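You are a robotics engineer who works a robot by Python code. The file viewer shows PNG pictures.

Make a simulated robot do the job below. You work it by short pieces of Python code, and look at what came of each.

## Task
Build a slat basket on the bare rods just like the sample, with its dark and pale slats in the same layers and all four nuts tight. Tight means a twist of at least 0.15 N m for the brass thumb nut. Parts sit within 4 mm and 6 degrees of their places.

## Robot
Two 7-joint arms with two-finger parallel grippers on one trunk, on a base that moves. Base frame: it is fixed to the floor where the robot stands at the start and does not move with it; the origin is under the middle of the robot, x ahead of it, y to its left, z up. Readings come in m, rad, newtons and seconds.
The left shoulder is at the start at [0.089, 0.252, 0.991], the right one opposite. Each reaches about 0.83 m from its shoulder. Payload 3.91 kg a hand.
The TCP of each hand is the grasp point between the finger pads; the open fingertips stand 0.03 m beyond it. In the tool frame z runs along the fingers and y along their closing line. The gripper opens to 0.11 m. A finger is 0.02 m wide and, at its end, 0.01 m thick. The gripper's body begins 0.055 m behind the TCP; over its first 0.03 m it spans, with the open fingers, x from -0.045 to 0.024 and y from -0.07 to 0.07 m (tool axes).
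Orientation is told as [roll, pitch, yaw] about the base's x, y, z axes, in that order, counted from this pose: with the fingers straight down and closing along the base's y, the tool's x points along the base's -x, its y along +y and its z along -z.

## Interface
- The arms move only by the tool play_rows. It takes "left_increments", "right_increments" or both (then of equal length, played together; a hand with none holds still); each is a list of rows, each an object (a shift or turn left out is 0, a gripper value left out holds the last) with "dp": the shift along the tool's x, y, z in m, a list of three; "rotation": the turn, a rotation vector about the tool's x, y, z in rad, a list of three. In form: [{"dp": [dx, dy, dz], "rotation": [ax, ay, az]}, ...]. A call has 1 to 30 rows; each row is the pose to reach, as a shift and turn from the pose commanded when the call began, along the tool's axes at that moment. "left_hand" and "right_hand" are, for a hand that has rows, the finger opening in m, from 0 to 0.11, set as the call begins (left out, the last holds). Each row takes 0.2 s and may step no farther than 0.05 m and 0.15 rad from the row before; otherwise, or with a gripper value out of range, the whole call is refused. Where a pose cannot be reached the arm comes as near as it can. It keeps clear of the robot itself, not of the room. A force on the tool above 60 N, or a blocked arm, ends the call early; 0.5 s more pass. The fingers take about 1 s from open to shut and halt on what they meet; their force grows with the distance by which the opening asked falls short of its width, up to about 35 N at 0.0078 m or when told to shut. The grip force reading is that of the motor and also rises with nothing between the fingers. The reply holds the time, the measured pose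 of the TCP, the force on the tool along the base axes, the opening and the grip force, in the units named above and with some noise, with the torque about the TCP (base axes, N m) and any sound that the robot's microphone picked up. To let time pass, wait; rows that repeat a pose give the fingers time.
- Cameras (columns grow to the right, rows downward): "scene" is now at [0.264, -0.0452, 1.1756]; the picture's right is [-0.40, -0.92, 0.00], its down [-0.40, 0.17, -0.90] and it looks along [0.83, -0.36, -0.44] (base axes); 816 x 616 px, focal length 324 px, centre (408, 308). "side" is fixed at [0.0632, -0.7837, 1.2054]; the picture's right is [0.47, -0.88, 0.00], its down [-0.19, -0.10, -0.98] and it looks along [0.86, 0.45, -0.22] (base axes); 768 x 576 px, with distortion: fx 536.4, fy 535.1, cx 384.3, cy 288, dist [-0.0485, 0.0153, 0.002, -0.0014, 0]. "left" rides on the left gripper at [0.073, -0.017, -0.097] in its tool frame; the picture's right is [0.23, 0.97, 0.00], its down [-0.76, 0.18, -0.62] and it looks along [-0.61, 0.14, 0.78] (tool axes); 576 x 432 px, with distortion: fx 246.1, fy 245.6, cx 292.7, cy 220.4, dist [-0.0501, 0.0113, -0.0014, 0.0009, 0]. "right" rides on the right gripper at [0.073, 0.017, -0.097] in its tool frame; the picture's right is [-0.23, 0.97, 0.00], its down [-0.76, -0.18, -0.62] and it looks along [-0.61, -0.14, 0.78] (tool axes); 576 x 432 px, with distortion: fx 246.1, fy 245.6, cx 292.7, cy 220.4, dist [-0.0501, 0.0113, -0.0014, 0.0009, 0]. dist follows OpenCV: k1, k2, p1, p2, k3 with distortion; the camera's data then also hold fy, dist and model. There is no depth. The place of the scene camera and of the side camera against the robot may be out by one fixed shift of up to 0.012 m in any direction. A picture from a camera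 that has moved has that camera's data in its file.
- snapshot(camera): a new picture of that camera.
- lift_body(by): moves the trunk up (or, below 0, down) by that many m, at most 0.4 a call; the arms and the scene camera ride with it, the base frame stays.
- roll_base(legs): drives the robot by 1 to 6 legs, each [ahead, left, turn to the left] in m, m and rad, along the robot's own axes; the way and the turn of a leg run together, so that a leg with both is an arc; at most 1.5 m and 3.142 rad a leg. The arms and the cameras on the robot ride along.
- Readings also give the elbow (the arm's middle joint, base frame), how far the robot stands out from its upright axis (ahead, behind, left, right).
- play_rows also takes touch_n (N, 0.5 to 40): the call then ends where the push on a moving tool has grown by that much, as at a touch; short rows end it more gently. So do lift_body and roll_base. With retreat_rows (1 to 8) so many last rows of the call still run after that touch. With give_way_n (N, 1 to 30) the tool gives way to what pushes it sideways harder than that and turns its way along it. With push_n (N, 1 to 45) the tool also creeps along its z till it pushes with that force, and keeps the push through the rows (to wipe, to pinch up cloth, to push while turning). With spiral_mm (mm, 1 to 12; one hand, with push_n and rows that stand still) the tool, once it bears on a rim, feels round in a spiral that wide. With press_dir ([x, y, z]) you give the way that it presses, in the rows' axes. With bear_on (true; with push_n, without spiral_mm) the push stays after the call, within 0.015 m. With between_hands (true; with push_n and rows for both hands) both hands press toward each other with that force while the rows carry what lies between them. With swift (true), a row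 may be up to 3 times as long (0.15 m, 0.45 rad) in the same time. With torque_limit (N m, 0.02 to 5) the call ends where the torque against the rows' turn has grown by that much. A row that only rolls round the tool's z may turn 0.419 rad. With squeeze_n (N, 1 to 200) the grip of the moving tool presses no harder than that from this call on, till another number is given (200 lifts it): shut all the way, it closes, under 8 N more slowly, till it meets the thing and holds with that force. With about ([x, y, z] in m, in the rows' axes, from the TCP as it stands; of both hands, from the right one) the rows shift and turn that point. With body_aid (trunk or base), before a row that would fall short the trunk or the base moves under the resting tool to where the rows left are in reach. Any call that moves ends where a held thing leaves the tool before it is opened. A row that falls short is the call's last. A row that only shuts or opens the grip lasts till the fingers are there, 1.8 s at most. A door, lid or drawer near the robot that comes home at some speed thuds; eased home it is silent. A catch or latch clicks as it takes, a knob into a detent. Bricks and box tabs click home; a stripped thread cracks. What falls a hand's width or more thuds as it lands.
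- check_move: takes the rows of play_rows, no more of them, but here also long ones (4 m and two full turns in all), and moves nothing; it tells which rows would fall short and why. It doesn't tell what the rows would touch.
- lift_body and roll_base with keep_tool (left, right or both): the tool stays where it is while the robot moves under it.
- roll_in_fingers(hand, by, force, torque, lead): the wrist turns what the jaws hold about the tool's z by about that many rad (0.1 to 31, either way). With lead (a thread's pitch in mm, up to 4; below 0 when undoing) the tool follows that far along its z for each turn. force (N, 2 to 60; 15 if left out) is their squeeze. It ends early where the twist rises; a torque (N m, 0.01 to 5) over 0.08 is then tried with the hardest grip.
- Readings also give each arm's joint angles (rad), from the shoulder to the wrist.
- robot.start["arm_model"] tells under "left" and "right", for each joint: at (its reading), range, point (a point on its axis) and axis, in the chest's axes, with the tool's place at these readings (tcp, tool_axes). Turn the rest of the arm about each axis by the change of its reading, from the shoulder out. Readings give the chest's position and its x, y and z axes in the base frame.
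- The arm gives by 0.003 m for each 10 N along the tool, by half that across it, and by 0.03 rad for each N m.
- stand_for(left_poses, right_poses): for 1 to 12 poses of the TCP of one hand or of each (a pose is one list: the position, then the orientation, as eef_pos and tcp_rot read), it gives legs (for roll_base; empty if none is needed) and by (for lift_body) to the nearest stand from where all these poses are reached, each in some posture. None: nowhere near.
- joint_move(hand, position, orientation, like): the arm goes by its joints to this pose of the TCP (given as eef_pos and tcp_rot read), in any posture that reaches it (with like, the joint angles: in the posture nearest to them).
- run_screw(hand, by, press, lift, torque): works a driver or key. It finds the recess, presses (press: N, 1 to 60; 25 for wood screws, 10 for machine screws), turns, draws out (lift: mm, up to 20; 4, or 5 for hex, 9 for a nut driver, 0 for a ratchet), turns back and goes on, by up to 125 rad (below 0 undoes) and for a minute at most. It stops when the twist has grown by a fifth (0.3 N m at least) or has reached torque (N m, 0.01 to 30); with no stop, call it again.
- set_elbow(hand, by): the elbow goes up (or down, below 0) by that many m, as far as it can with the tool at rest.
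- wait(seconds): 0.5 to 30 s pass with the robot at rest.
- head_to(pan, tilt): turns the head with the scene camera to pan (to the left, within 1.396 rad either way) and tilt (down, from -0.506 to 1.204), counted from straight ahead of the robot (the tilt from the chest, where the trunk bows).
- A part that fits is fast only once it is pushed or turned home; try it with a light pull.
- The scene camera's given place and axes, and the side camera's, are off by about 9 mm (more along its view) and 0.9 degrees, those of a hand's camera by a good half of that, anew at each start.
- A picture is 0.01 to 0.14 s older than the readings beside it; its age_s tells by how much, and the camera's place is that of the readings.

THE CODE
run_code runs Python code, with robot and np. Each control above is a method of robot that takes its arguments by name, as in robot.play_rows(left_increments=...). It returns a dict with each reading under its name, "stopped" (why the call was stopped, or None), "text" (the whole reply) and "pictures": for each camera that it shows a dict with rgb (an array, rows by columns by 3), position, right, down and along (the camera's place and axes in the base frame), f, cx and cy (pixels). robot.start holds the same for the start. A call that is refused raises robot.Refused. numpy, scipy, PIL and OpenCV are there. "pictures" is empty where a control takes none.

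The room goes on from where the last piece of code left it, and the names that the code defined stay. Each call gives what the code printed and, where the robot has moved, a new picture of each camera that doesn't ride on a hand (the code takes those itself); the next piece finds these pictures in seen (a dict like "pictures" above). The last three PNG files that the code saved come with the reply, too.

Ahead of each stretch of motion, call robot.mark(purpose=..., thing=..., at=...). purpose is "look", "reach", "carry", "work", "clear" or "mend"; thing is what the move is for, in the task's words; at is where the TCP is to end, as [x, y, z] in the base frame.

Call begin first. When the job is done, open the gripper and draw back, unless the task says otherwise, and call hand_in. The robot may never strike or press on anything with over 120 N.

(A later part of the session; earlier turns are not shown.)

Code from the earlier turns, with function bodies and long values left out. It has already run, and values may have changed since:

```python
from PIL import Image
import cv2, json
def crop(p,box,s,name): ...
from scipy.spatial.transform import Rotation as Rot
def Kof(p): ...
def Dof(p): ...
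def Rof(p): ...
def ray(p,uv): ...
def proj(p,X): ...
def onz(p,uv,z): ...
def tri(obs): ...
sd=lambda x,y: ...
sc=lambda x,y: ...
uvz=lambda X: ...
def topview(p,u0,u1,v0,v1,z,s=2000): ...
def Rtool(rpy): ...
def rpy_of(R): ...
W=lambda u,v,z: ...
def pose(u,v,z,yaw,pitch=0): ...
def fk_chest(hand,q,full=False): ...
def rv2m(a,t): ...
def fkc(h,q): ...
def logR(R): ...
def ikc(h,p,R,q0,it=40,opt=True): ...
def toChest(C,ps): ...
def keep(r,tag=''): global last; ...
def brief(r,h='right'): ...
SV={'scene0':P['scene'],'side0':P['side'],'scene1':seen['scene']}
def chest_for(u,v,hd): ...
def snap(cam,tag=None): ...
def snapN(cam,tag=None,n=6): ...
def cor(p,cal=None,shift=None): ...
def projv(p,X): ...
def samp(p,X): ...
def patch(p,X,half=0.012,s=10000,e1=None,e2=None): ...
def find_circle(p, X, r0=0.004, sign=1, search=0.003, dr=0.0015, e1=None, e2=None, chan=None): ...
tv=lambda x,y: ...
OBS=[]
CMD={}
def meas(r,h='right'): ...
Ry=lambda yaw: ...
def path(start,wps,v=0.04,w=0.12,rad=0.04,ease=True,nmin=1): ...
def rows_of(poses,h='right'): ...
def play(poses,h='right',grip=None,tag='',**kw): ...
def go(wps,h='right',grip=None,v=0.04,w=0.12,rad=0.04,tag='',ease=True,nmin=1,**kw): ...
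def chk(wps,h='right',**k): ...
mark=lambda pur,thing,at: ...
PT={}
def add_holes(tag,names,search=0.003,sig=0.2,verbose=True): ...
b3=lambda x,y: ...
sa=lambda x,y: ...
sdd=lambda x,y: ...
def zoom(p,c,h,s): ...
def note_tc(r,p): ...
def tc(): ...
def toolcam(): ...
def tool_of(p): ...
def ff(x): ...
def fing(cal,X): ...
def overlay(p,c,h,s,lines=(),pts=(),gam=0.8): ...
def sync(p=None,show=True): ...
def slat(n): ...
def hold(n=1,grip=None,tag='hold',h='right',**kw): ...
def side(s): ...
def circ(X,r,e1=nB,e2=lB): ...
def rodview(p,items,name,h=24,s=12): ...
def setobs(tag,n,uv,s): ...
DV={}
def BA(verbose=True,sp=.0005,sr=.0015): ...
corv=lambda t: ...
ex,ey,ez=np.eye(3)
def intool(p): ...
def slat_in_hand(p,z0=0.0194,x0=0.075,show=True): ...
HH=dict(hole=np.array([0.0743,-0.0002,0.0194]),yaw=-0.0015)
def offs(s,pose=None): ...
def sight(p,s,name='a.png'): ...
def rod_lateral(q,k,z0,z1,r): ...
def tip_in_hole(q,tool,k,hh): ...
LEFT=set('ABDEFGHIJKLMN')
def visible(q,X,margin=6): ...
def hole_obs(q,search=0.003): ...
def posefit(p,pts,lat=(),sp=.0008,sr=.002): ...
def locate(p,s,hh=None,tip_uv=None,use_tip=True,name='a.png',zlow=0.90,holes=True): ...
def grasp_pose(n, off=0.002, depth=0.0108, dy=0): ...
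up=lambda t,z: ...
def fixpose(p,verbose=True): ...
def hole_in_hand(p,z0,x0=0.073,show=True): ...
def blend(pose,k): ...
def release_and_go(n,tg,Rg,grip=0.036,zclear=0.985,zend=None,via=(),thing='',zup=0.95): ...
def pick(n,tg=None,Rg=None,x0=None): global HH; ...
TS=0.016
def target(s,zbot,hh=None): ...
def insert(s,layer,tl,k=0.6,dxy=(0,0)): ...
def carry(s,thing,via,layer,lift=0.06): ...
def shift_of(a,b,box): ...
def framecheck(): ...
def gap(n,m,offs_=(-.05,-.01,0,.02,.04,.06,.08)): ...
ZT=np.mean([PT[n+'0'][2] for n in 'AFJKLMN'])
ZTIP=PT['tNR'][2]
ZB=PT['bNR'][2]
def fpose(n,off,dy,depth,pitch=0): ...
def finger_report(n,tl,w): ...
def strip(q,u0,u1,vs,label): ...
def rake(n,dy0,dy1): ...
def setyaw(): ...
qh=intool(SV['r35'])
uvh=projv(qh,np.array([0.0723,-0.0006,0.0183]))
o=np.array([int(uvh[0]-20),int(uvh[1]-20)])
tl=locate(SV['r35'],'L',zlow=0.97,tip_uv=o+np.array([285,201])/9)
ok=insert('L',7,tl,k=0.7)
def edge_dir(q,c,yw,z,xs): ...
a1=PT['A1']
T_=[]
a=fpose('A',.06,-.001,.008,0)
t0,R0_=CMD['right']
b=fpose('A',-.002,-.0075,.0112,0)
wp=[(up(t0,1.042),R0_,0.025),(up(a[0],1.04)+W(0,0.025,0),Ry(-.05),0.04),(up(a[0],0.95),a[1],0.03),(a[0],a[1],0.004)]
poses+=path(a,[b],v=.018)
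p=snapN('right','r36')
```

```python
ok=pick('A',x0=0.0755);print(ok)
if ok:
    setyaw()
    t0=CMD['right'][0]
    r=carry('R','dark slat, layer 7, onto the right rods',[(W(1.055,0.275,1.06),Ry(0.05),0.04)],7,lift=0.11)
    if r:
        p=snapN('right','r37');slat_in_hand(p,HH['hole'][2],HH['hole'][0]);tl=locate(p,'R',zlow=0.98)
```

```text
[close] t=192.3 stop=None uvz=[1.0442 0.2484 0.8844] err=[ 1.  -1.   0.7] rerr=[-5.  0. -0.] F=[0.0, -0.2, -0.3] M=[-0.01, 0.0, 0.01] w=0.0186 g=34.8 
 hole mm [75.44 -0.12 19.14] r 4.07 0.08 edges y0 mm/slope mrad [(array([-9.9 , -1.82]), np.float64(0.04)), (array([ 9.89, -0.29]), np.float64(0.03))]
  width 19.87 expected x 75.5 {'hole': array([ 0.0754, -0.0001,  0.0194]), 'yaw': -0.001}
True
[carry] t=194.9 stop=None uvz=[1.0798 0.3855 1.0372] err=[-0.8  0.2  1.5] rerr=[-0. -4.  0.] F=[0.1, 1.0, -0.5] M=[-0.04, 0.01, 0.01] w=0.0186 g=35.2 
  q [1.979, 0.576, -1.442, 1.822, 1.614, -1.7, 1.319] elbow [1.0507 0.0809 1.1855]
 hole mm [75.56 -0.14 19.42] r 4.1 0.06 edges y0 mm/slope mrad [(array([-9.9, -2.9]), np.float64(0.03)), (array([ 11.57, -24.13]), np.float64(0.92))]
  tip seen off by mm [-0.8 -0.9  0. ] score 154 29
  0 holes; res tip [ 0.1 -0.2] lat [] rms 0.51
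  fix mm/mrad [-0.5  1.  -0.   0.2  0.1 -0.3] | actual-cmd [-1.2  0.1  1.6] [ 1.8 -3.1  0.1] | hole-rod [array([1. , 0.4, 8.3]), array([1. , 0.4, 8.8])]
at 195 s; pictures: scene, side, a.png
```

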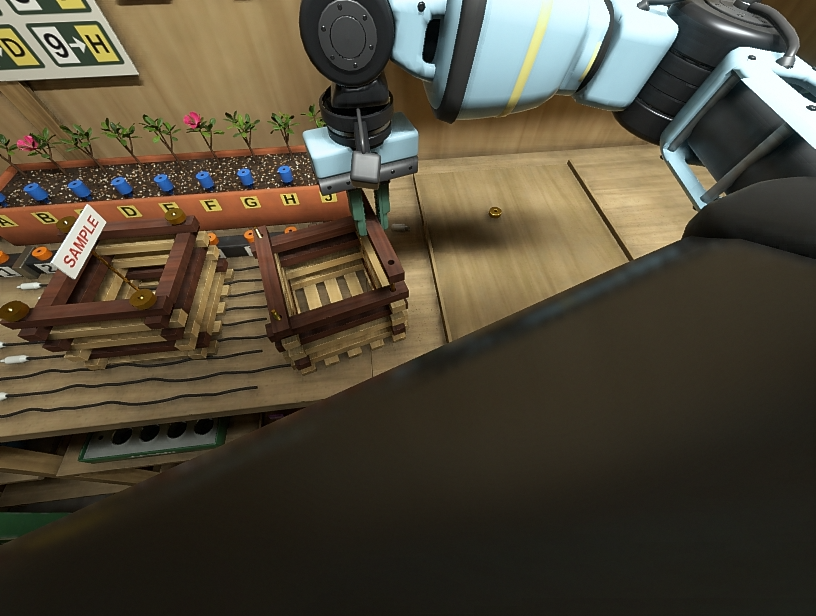

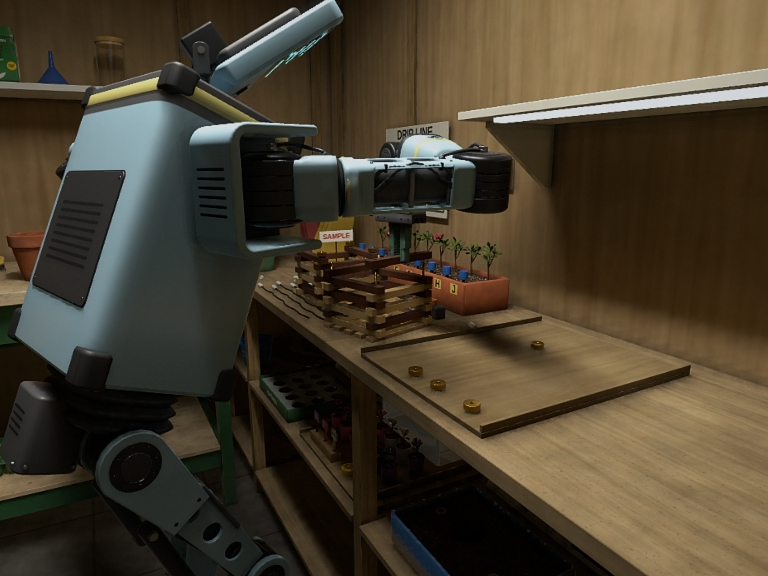

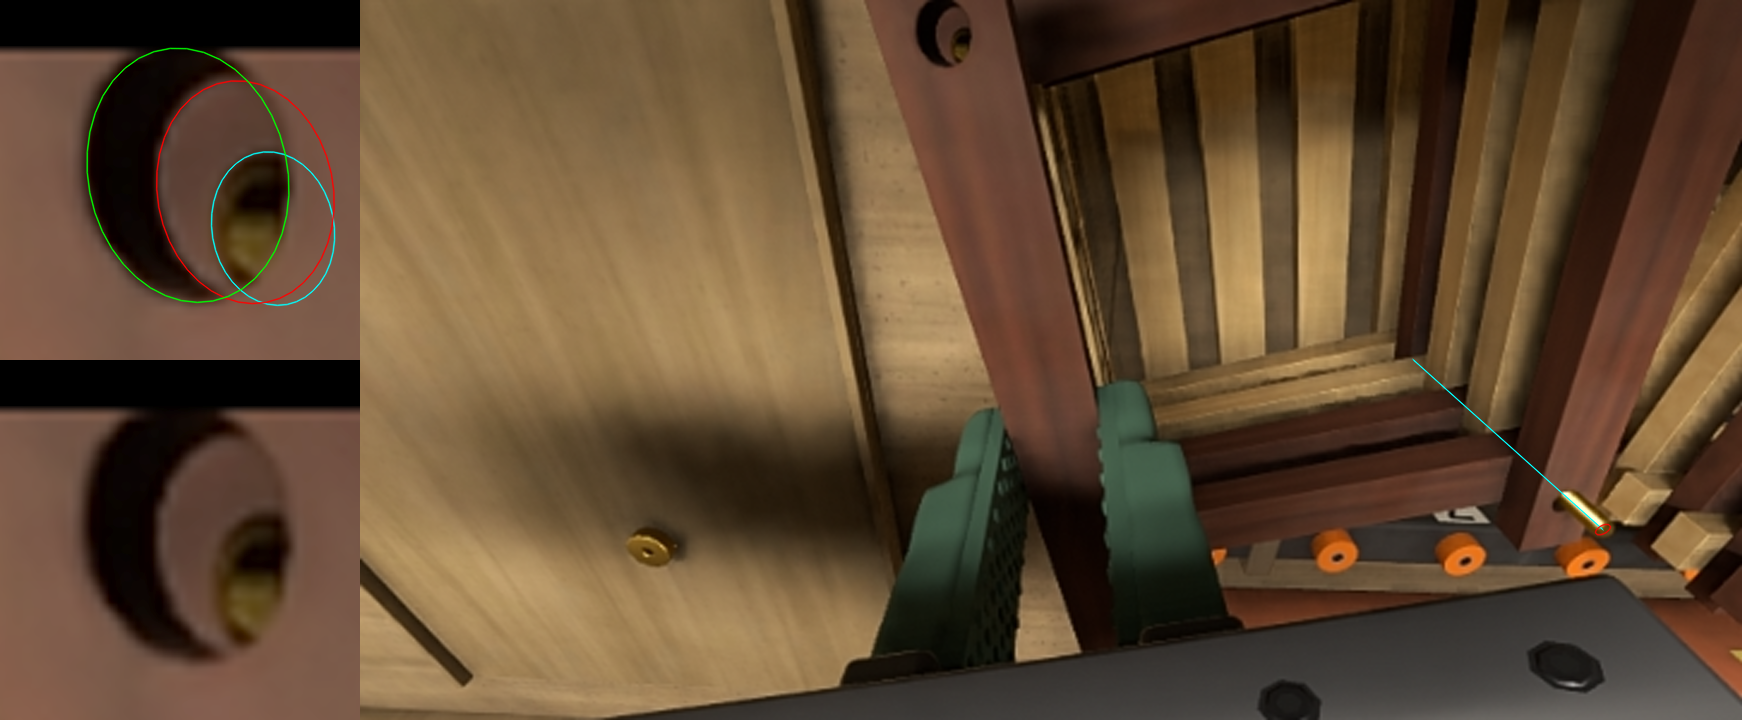

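```python
ok=insert('R',7,tl,k=0.65);print(ok)
p=snapN('right','r38')
def qv(t):
    if t in DV:return corv(t)
    return cor(SV[t])
tiles=[]
for t,c,h in(('r34',(357,78),45),('r9',(417,85),45),('r9',(405,235),30),('r21',(80,143),40),('r24',(60,158),40),('r11',(545,60),45),('side1',(472,406),14),('side1',(438,385),14)):
    a,o=zoom(SV[t],c,h,200/h);tiles.append((255*(a[:400,:400]/255.)**.8).astype('u1'))
Image.fromarray(np.vstack([np.hstack(tiles[:4]),np.hstack(tiles[4:])])).save('a.png')
crop(p,(0,0,576,300),1.5,'b.png')
```

```text
[enter R] t=196.5 stop=None uvz=[1.0804 0.3843 1.0113] err=[-0.2 -0.9 -0.4] rerr=[-0. -4.  0.] F=[0.1, -0.8, -0.5] M=[-0.02, 0.0, 0.0] w=0.0186 g=34.7 
[slide] t=197.1 stop=None uvz=[1.081  0.3842 0.9978] err=[ 0.3 -1.  -0. ] rerr=[ 0. -2.  0.] F=[-0.8, 0.4, 0.4] M=[0.01, 0.04, 0.04] w=0.0186 g=34.6 
  slat bottom - seat mm -0.0
True
at 197 s; pictures: scene, side, a.png, b.png
```

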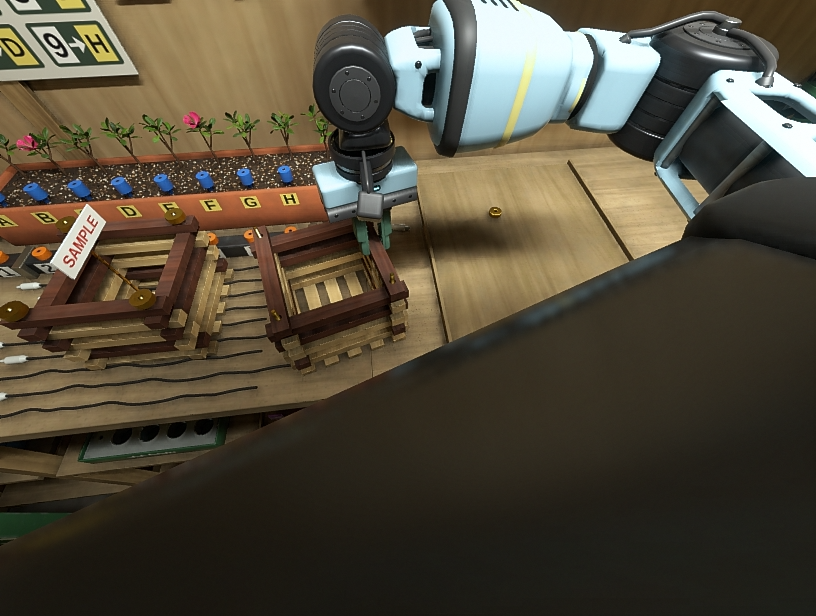

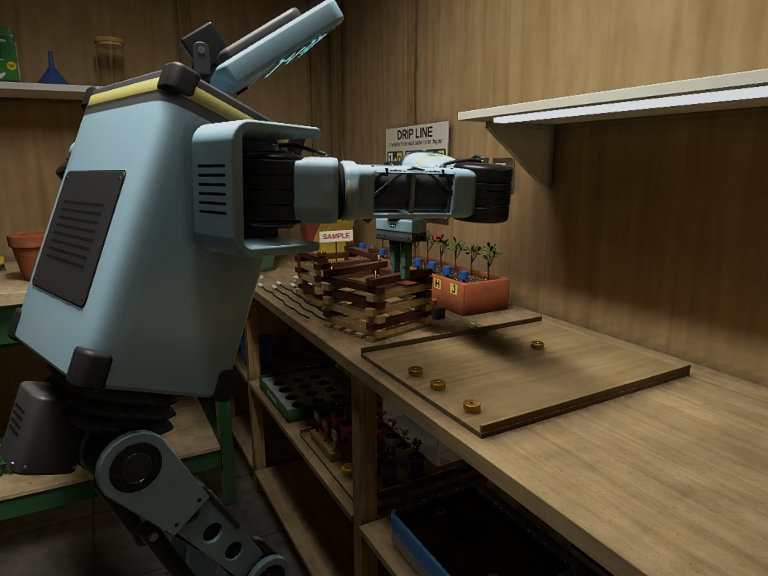

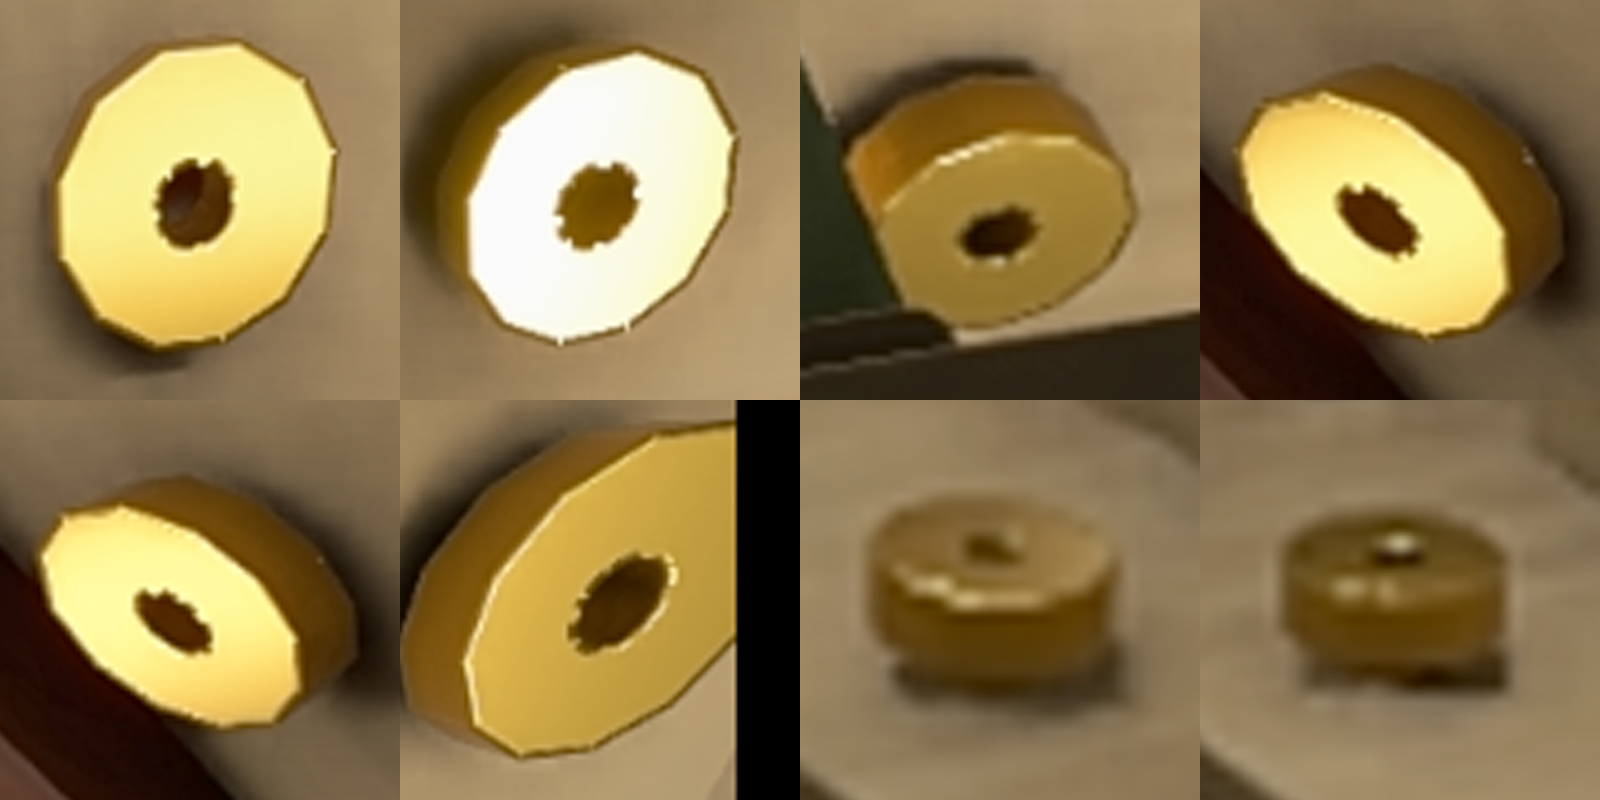

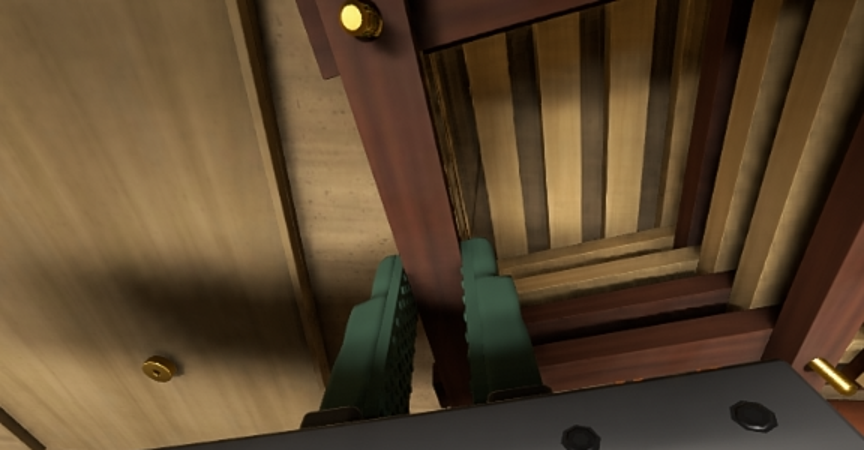

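```python
LEFT_ALL=set('ABCDEFGHIJKLMN')
def qfix(t,avail):
    global LEFT
    if t in DV:return corv(t)
    old=LEFT;LEFT=set(avail);q=fixpose(SV[t],False)[0];LEFT=old;return q
QN={t:qfix(t,av) for t,av in(('r0',''),('r1',''),('r7',''),('r9',''),('r11',''),('r3',''),('r4',''),('r21','JKL'),('r24','JKL'),('r29','JKL'),('r34','J'),('r23','GJKL'),('r18','FKL'),('scene3',''))}
NUT={'n1':W(.960,.128,.862),'n2':W(.959,.059,.862),'n3':W(.958,-.031,.862),'n4':W(1.249,.129,.862)}
for n in NUT:
    obs=[]
    for t,q in QN.items():
        if t!='scene3' and visible(q,NUT[n],8):
            X,rad,ql=find_circle(q,NUT[n],r0=.0033,search=.004,dr=.0012)
            if abs(rad-3.3)<.5 and ql<.25:obs.append((q,projv(q,X)))
            print(n,t,uvz(X),round(rad,2),round(ql,2))
    if len(obs)>1:
        X,res=tri(obs);print(n,'->',uvz(X),res);NUT[n]=X
```

```text
n2 r0 [0.959  0.0607 0.862 ] 3.48 0.11
n2 r9 [0.9589 0.0607 0.862 ] 3.42 0.15
n2 r11 [0.9587 0.0607 0.862 ] 3.41 0.11
n2 -> [0.9589 0.0607 0.8621] [array([-0.1, -0.1]), array([-0. ,  0.1]), array([-0.2,  0.1])]
n3 r0 [ 0.9578 -0.03    0.862 ] 3.49 0.12
n3 r9 [ 0.9576 -0.03    0.862 ] 3.79 0.12
n3 r11 [ 0.9576 -0.0301  0.862 ] 3.72 0.11
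n3 -> [ 0.9577 -0.03    0.8621] [array([-0.1, -0.1]), array([-0.3,  0.1]), array([-0.1,  0.2])]
n4 r0 [1.2496 0.13   0.862 ] 3.12 0.07
n4 r1 [1.25   0.1299 0.862 ] 3.1 0.05
n4 r7 [1.2504 0.1301 0.862 ] 3.61 0.12
n4 r3 [1.2498 0.1301 0.862 ] 3.16 0.13
n4 r4 [1.2496 0.1303 0.862 ] 3.01 0.17
n4 r21 [1.2502 0.1301 0.862 ] 3.59 0.16
n4 r24 [1.2505 0.1295 0.862 ] 3.57 0.16
n4 r29 [1.2503 0.1299 0.862 ] 3.44 0.1
n4 r34 [1.2505 0.13   0.862 ] 3.65 0.1
n4 r23 [1.2504 0.13   0.862 ] 3.51 0.14
n4 -> [1.2503 0.1299 0.8618] [array([-0. ,  0.2]), array([0., 0.]), array([-0.2, -0.3]), array([0. , 0.1]), array([0. , 0.2]), array([ 0., -0.]), array([ 0.6, -0.7]), array([-0.4, -0.1]), array([-0.3, -0.5]), array([-0. , -0.3])]
at 197 s; pictures: none, as the robot has not moved
```

```python
ZN=0.862
QN['r36']=cor(SV['r36'])
tiles=[]
for n,t in(('n4','r34'),('n3','r9'),('n2','r11'),('n2','r9'),('n1','r0'),('n1','r36'),('n1','r18'),('n4','r24')):
    X=up(NUT[n],ZN);a=np.clip(patch(QN[t],X,.02,10000),0,255).astype('u1').copy()
    cv2.circle(a,(200,200),125,(0,255,255),1);cv2.drawMarker(a,(200,200),(0,255,255),0,10);cv2.putText(a,n+' '+t,(5,15),0,.5,(255,255,255));tiles.append(a[:400,:400]);print(n,t,uvz(QN[t]['position']-X))
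Image.fromarray(np.vstack([np.hstack(tiles[:4]),np.hstack(tiles[4:])])).save('a.png')
qs_=corv('side0')
for n,uv in(('n1',sdd(303,315)),('n2',sdd(393,370)),('n3',sdd(527,452))):print(n,uvz(onz(qs_,uv,ZN)))
```

```text
n4 r34 [-0.022  -0.0202  0.1138]
n3 r9 [ 0.0452 -0.0298  0.1159]
n2 r11 [ 0.0983 -0.1101  0.1144]
n2 r9 [ 0.044  -0.1205  0.1159]
n1 r0 [ 0.0142 -0.0657  0.3309]
n1 r36 [0.0201 0.1467 0.1149]
n1 r18 [ 0.1379 -0.1726  0.1147]
n4 r24 [-0.0209  0.1358  0.115 ]
n1 [0.9596 0.1299 0.862 ]
n2 [0.9586 0.0593 0.862 ]
n3 [ 0.9573 -0.0308  0.862 ]
at 197 s; pictures: a.png
```

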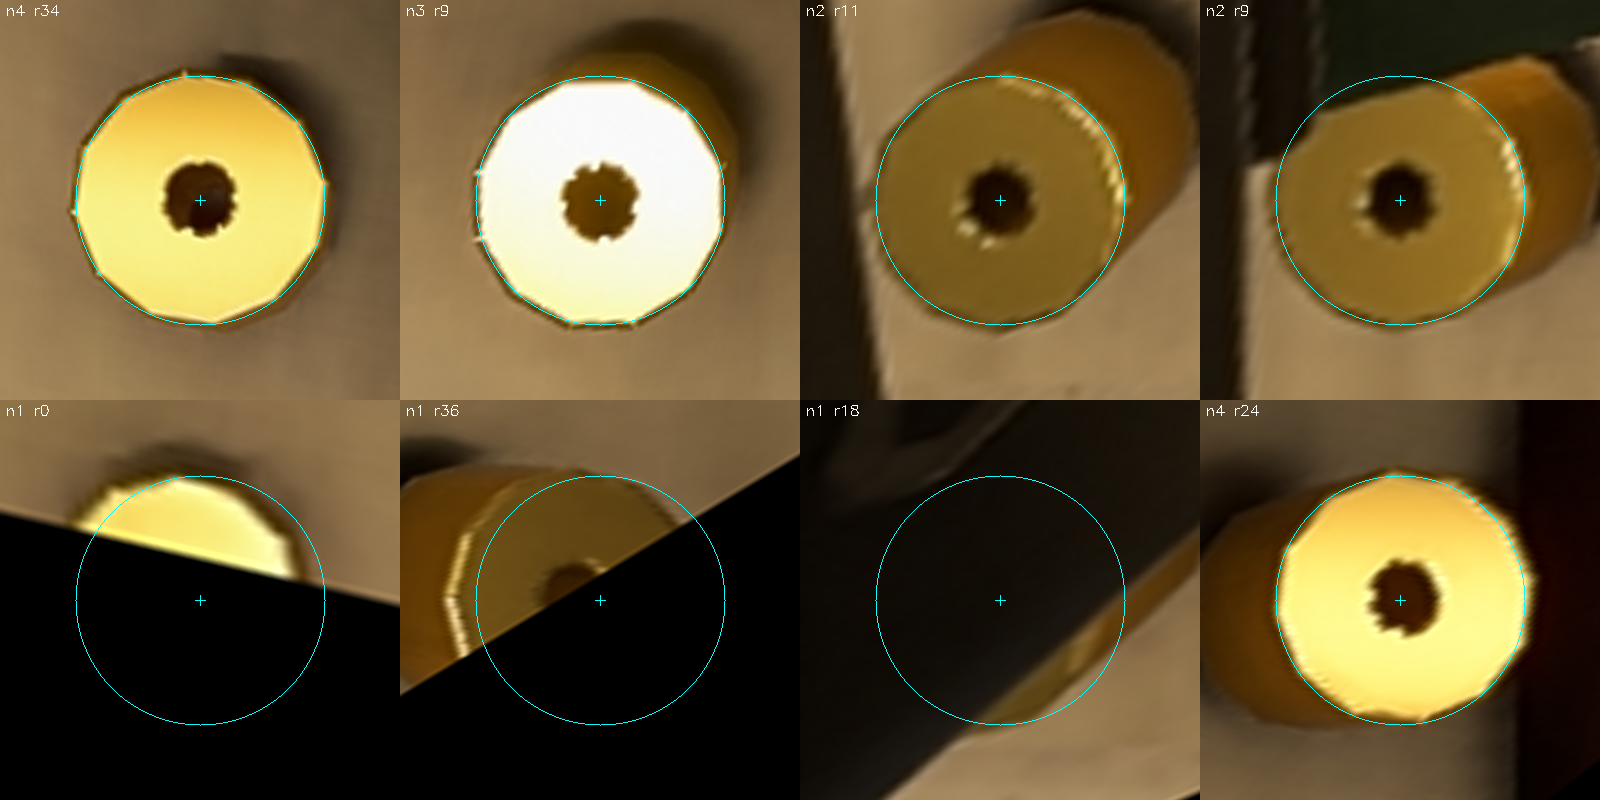

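```python
NUT['n1']=W(.9595,.1307,ZN)
for n in NUT:NUT[n][2]=ZN
FLAT={'n4':np.radians(-8.3),'n3':np.radians(-1.2),'n2':np.radians(15),'n1':np.radians(15)}
def nutpose(n,k,depth=.0083):
    R=Ry(FLAT[n]+k*np.pi/6);return up(NUT[n],ZN-depth+.03),R
# thread pitch from a stored close picture
q=cor(SV['r6']);
for n,k in(('n1',3),('n2',3),('n3',3)):
    t,R=nutpose(n,k);print(n,robot.check_move(right_increments=rows_of([(up(CMD['right'][0],1.045),CMD['right'][1]),(W(1.06,.25,1.04),Ry(1.0)),(up(t,.95),R),(t,R)]))['text'])
tg,Rg=nutpose('n4',4)
t0,R0_=CMD['right'];mark('clear','slat on the rods',up(t0,1.04));hold(1,grip=0.040,tag='open')
mark('reach','brass thumb nut',tg)
r=go([(up(t0,1.04),R0_,0.025),(W(1.13,0.28,1.035),Ry(.8),0.05),(up(tg,0.95),Rg,0.045),(tg,Rg)],w=.14,tag='to n4');print(r['right_joint angles'])
def nut_in_hand(p,z,show=None,x0=(0,0),search=.004):
    q=intool(p);X,rad,ql=find_circle(q,np.array([x0[0],x0[1],z]),r0=.0035,search=search,dr=.0012,e1=ex,e2=ey)
    print('  nut hole in tool mm',(X*1e3).round(2),'r',round(rad,2),round(ql,2))
    if show:
        a=np.clip(patch(q,np.array([0,0,z]),.025,12000,ey,-ex),0,255).astype('u1').copy();c=(int(round(300+X[1]*12000)),int(round(300-X[0]*12000)))
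        cv2.drawMarker(a,(300,300),(255,0,0),0,14);cv2.circle(a,c,152,(0,255,255),1);cv2.circle(a,c,42,(0,255,255),1)
        b=cv2.resize(p['rgb'][:300],None,fx=2,fy=2,interpolation=cv2.INTER_CUBIC);Image.fromarray(np.hstack([a[:600],b])).save(show)
    return X
p=snapN('right','n4a');zs=[r['right_eef_pos'][2],tool_of(p)[0][2],tg[2]];print(zs)
X=nut_in_hand(p,np.mean(zs)-ZN,'a.png')
```

```text
n1 right hand would fall short: row 3, 4 (row 3: joint 4 at its end (1 is at the shoulder); short by 0.021 m and 0.087 rad; another posture of the arm reaches the last pose; with body_aid the robot looks for a place from which the rows are in reach)
n2 every row is in reach
n3 every row is in reach
[open] t=197.6 stop=None uvz=[1.081  0.3842 0.9978] err=[ 0.3 -1.  -0. ] rerr=[ 0. -2.  0.] F=[-0.2, -0.8, -0.6] M=[-0.01, 0.01, -0.03] w=0.0399 g=0.0 
[to n4] t=201.3 stop=None uvz=[1.2515 0.1276 0.8853] err=[ 1.3 -2.3  1.6] rerr=[-0.  4.  1.] F=[0.6, -0.1, 0.3] M=[0.06, -0.01, -0.03] w=0.0399 g=0.1 
[1.726, 0.958, -1.515, 1.319, 1.475, -1.407, -1.264]
[0.8853, np.float64(0.8853236731614629), np.float64(0.8837)]
  nut hole in tool mm [-1.56 -0.03 22.77] r 3.56 0.07
at 201 s; pictures: scene, side, a.png
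```

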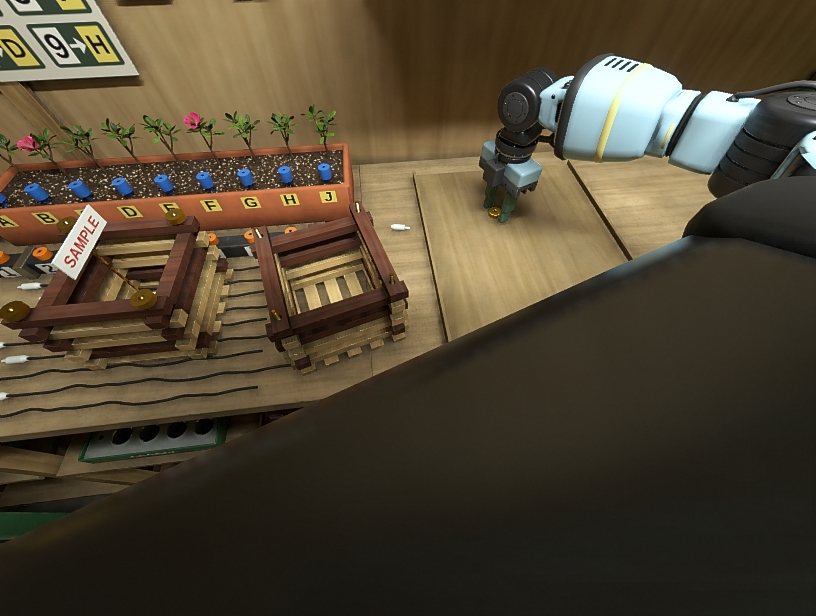

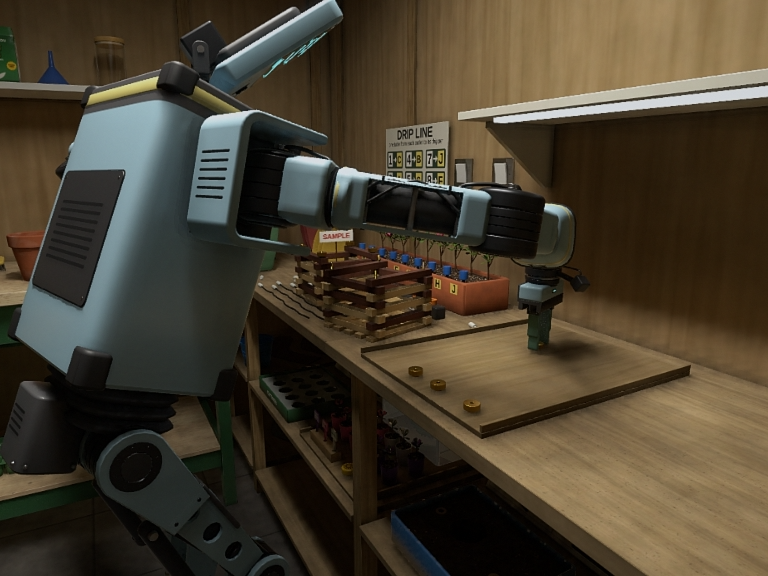

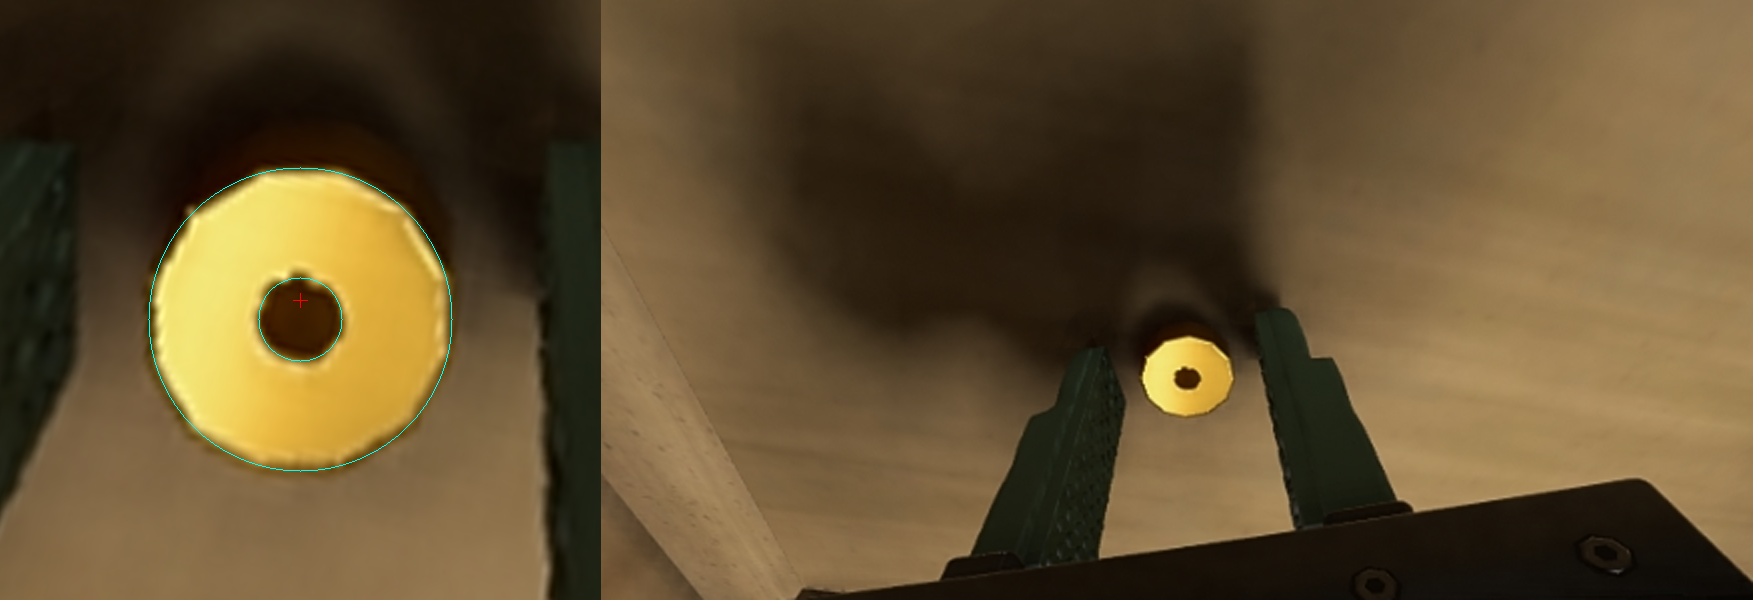

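```python
t,R=CMD['right'];CMD['right']=(t+R@[.0013,0,-.001],R)
r=play([(t,R)],tag='centre')
p=snapN('right','n4b');zs=[r['right_eef_pos'][2],tool_of(p)[0][2],t[2]];print(zs);X=nut_in_hand(p,np.mean(zs)-ZN)
r=hold(1,grip=0.0,tag='close')
p=snapN('right','n4c');zs+=[r['right_eef_pos'][2],tool_of(p)[0][2]];NH=nut_in_hand(p,np.mean(zs)-ZN,'a.png')
```

```text
[centre] t=201.8 stop=None uvz=[1.2512 0.1302 0.8843] err=[0.9 0.3 0.6] rerr=[-0.  4. -1.] F=[0.0, 1.0, 1.2] M=[0.0, 0.0, 0.0] w=0.0399 g=0.1 
[0.8843, np.float64(0.8836254277614197), np.float64(0.8837)]
  nut hole in tool mm [-0.07 -0.08 21.88] r 3.61 0.06
[close] t=202.4 stop=None uvz=[1.2511 0.1303 0.8842] err=[0.8 0.4 0.5] rerr=[-1.  4. -1.] F=[-0.1, 0.3, -0.8] M=[0.0, 0.02, 0.0] w=0.0250 g=35.2 
  nut hole in tool mm [-0.02  0.03 21.89] r 3.62 0.07
at 202 s; pictures: scene, side, a.png
```

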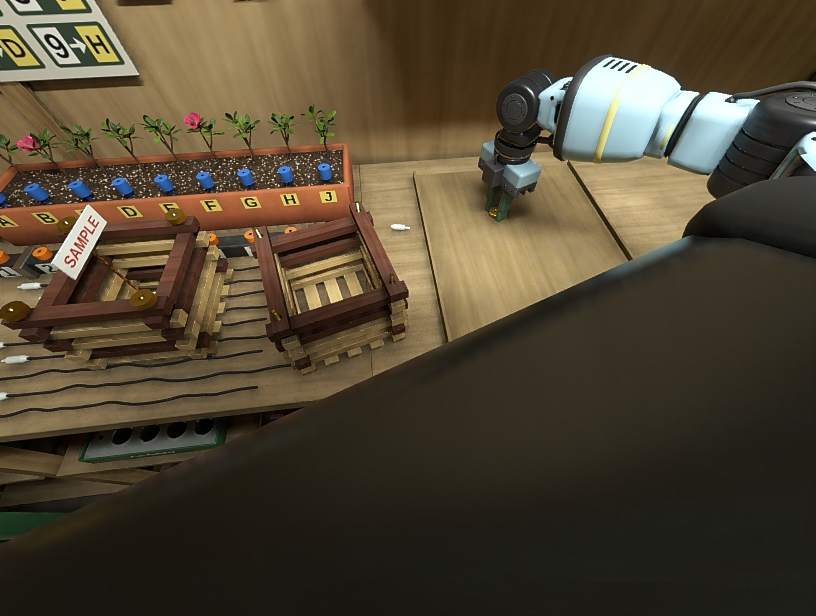

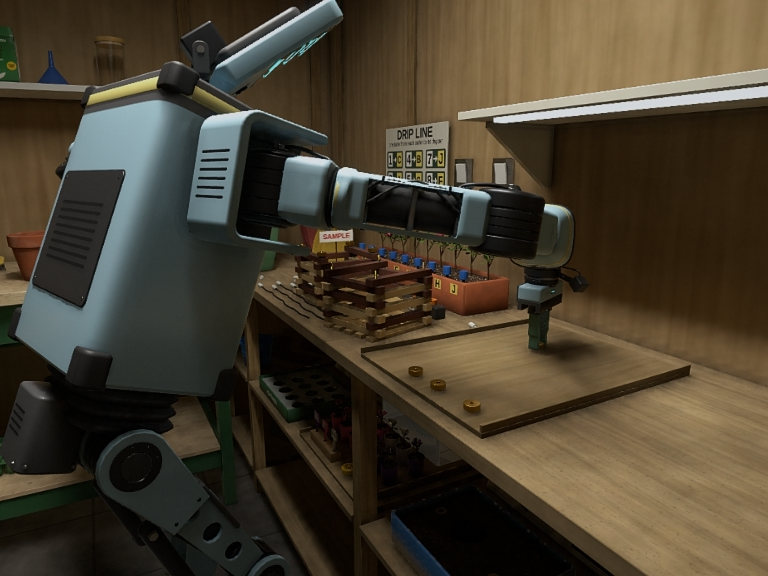

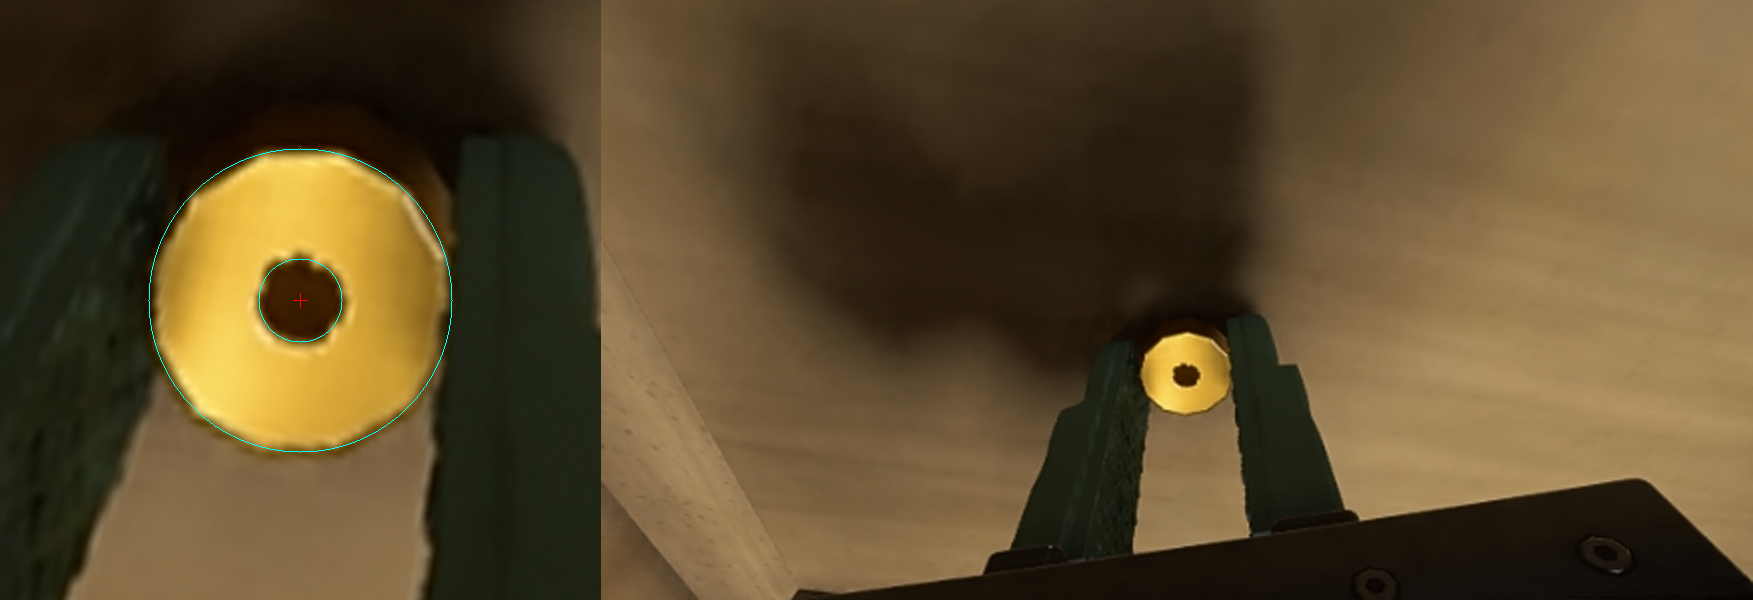

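```python
NTH=0.013
def nut_target(k,yaw,gap,nh=None):
    nh=NH if nh is None else nh
    R=Ry(yaw);t=PT['t'+k]-R@np.array([nh[0],nh[1],0]);t[2]=ZTIP+gap+nh[2]+NTH;return t,R
YW=0.254+np.pi
t0,R0_=CMD['right'];t,R=nut_target('FR',YW,0.025)
wp=[(t0+[0,0,.06],R0_,.04),(W(1.16,0.31,1.062),Ry(2.9),.06),(t+[0,0,.010],R,.01),(t,R)]
poses=path(CMD['right'],wp,w=.14);print(robot.check_move(right_increments=rows_of(poses))['text'])
mark('carry','brass thumb nut, onto the far right rod',nut_target('FR',YW,0)[0])
r=play(poses,tag='carry nut');print(r['right_joint angles'])
p=snapN('right','n4d',n=10);SV['s_n4d']=snapN('scene',n=8)
def nutview(p,k,name='a.png'):
    q=cor(p);t,R=tool_of(p)
    a,o=overlay(q,projv(q,PT['t'+k]),30,10,[(circ(PT['t'+k],.002),(0,255,255)),(circ(up(PT['t'+k],ZB+7*TS),.0025),(255,0,0))]);print(o)
    b=cv2.resize(q['rgb'][:300],None,fx=2,fy=2,interpolation=cv2.INTER_CUBIC)
    for x in('NR','NL','FR','FL'):
        if visible(q,PT['t'+x],0):
            for L,col in(([up(PT['t'+x],ZB+7*TS),PT['t'+x]],(0,255,255)),(circ(PT['t'+x],.002),(255,0,0))):
                cv2.polylines(b,[(((projv(q,np.array(L))+.5)*2-.5)*16).astype('i4')],False,col,1,cv2.LINE_AA,4)
    Image.fromarray(np.hstack([a,b])).save(name)
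nutview(p,'FR');crop(SV['s_n4d'],(320,150,400,240),9,'b.png')
```

```text
every row is in reach
[carry nut] t=205.7 stop=None uvz=[1.1533 0.4059 1.0527] err=[ 0.5  1.9 -1.5] rerr=[ 4. -1. -5.] F=[-0.6, -0.3, 0.2] M=[0.02, 0.02, -0.01] w=0.0250 g=35.0 
[2.016, 0.464, -1.45, 1.47, 1.606, -1.717, -2.058]
(262, 124)
at 206 s; pictures: scene, side, a.png, b.png
```

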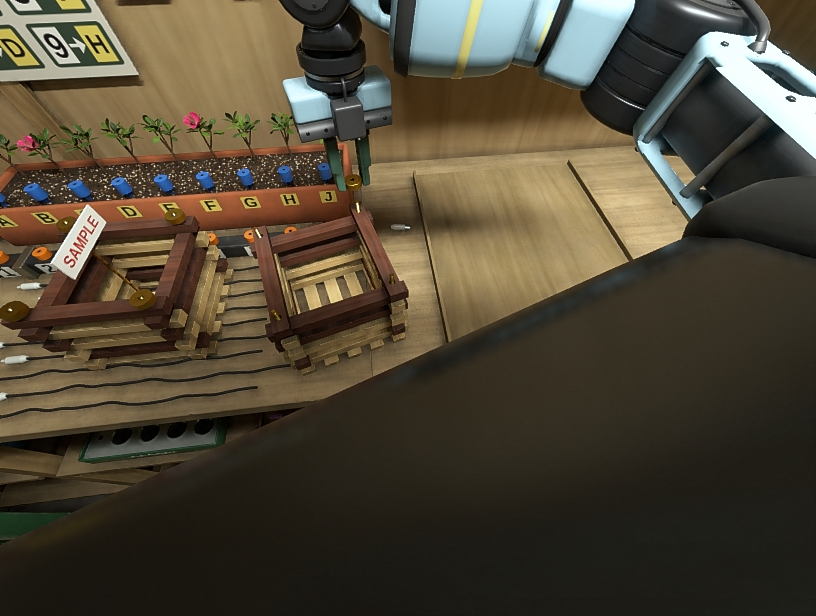

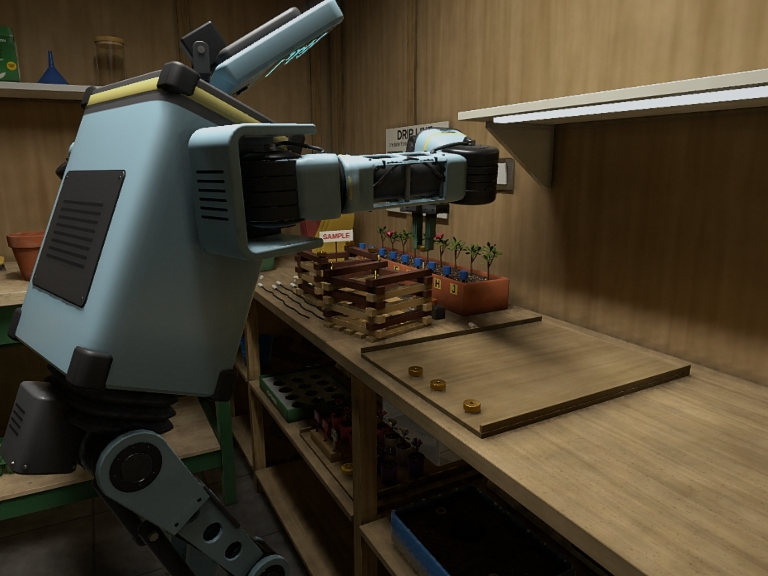

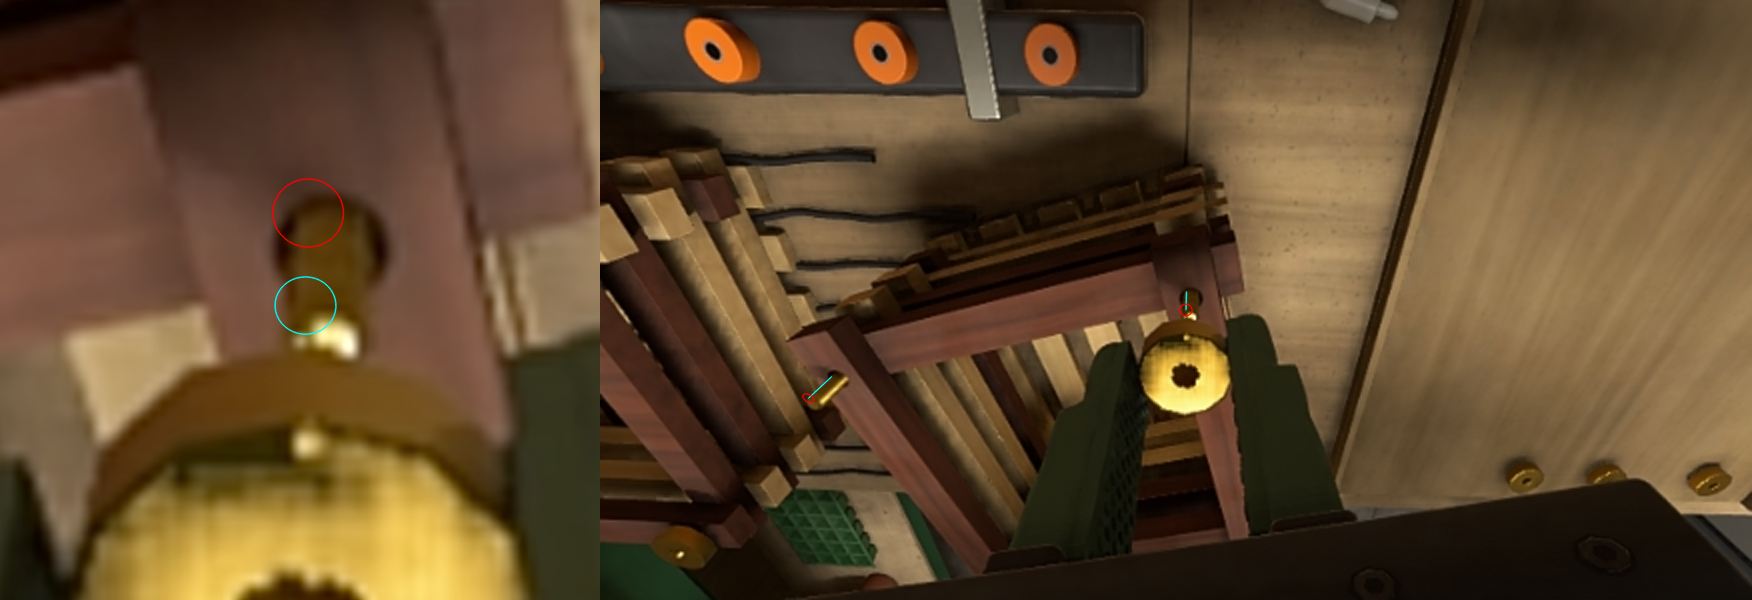

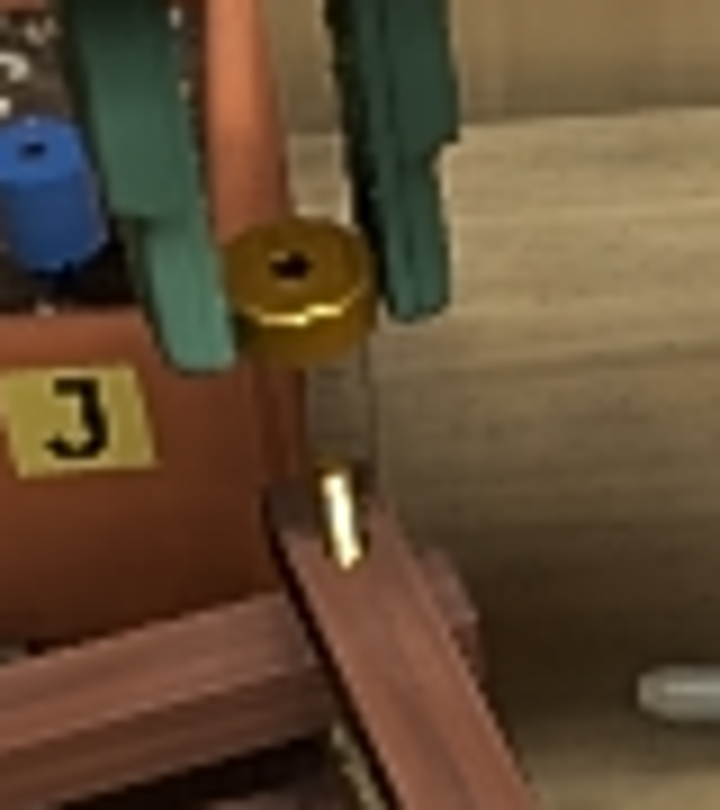

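```python
LM={}
g0={'z9':(972/2.6-.3,581/2.6-.3),'z8':(1113/2.6-.3,587/2.6-.3),'z7':(1248/2.6-.3,592/2.6-.3),'z6':(1379/2.6-.3,596/2.6-.3)}
g1={'z9':(370/2.6+0,0)}
q3=corv('r3');q4=corv('r4');qS=corv('scene3')
sg={'z9':b3(541,256),'z8':b3(302,275),'z7':b3(62,293)}
for n in('z9','z8','z7'):
    X=tri([(q3,g0[n]),(qS,sg[n])])[0];LM[n]=X;print(n,uvz(X))
zz=np.mean([LM[n][2] for n in LM]);LM['z6']=onz(q3,g0['z6'],zz)
for n in LM:
    obs=[]
    for t,q in(('r3',q3),('r4',q4),('scene3',qS),('r17',qfix('r17','AGHJKLN')),('r28',qfix('r28','AJKL'))):
        if t=='scene3' and n=='z6':continue
        X,rad,ql=find_circle(q,LM[n],r0=.0025,search=.003,dr=.0014,chan=lambda im:im[...,0]);obs.append((q,projv(q,X)))
    X,res=tri(obs);print(n,uvz(X),np.abs(res).max(),round(rad,2));LM[n]=X
for n in('n1','n2','n3'):LM[n]=NUT[n]
def lm_obs(q,names,search=.004):
    out=[]
    for n in names:
        if not visible(q,LM[n],7):continue
        X,rad,ql=find_circle(q,LM[n],r0=.0025 if n[0]=='z' else .0032,search=search,dr=.0014,chan=lambda im:im[...,0])
        print('   ',n,(uvz(X-LM[n])*1e3).round(1),round(rad,2),round(ql,2))
        if ql<.3:out.append((LM[n],projv(q,X),.2 if n[0]=='z' else .3))
    return out
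p=SV['n4d'];ZS=ZB+7*TS
pts=[(up(PT['tFR'],ZS),np.array([262+32.8,124+23.8]),.4),(PT['tFL'],np.array([108.3,201.8]),.6),(up(PT['tFL'],ZS),np.array([120.3,190.3]),.6)]
q2,tl,sol=posefit(p,pts,sp=.002)
pts+=lm_obs(q2,['z9','z8','z7','n1','n3'])
q2,tl,sol=posefit(p,pts,sp=.002);print(sol.x*1e3,sol.fun[6:].round(1))
def nut_off(k,tl,nh=None):
    nh=NH if nh is None else nh
    X=tl[0]+tl[1]@(nh+[0,0,NTH]);print('  hub - rod tip uvz mm',(uvz(X-PT['t'+k])*1e3).round(1),'| actual-cmd',(uvz(tl[0]-CMD['right'][0])*1e3).round(1),(uvz(Rot.from_matrix(tl[1]@CMD['right'][1].T).as_rotvec())*1e3).round(1))
nut_off('FR',tl)
qs2=cor(SV['s_n4d']);print('head: nut hole predicted',projv(qs2,tl[0]+tl[1]@NH),'seen',(320+291/9-.44,150+266/9-.44),'tip predicted',projv(qs2,PT['tFR']),'seen',(320+336/9-.44,150+468/9-.44))
a,o=overlay(q2,projv(q2,PT['tFR']),20,16,[(circ(PT['tFR'],.002),(0,255,255)),(circ(up(PT['tFR'],ZS),.003),(255,0,0))]);Image.fromarray(a).save('a.png')
```

```text
z9 [1.2232 0.4666 0.8831]
z8 [1.2235 0.541  0.8841]
z7 [1.2233 0.6139 0.8856]
z9 [1.2217 0.4666 0.8852] 0.6 3.1
z8 [1.2228 0.5406 0.8847] 0.2 2.68
z7 [1.2227 0.6137 0.8859] 0.4 2.83
z6 [1.2232 0.6869 0.8863] 0.3 2.69
    z9 [ 1.  -0.4  0. ] 3.05 0.03
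    z8 [1.1 0.1 0. ] 2.98 0.03
    z7 [2.3 0.4 0. ] 2.93 0.04
    n1 [-1.3 -0.6  0. ] 3.05 0.09
[ 3.0145  0.8164 -0.1858 -0.6959  1.793   1.2175] [ 2.6  0.9 -1.9 -1.4 -3.  -0.4 -0.4  0.3 -0.5 -0.9  1.   6.4  0.3 -0.4]
  hub - rod tip uvz mm [-0.1  2.  24.9] | actual-cmd [-0.   2.  -0.1] [-0.4  2.3 -4.6]
head: nut hole predicted [351.6287 179.6131] seen (351.8933333333333, 179.11555555555555) tip predicted [356.6047 201.2686] seen (356.8933333333333, 201.56)
at 206 s; pictures: a.png
```

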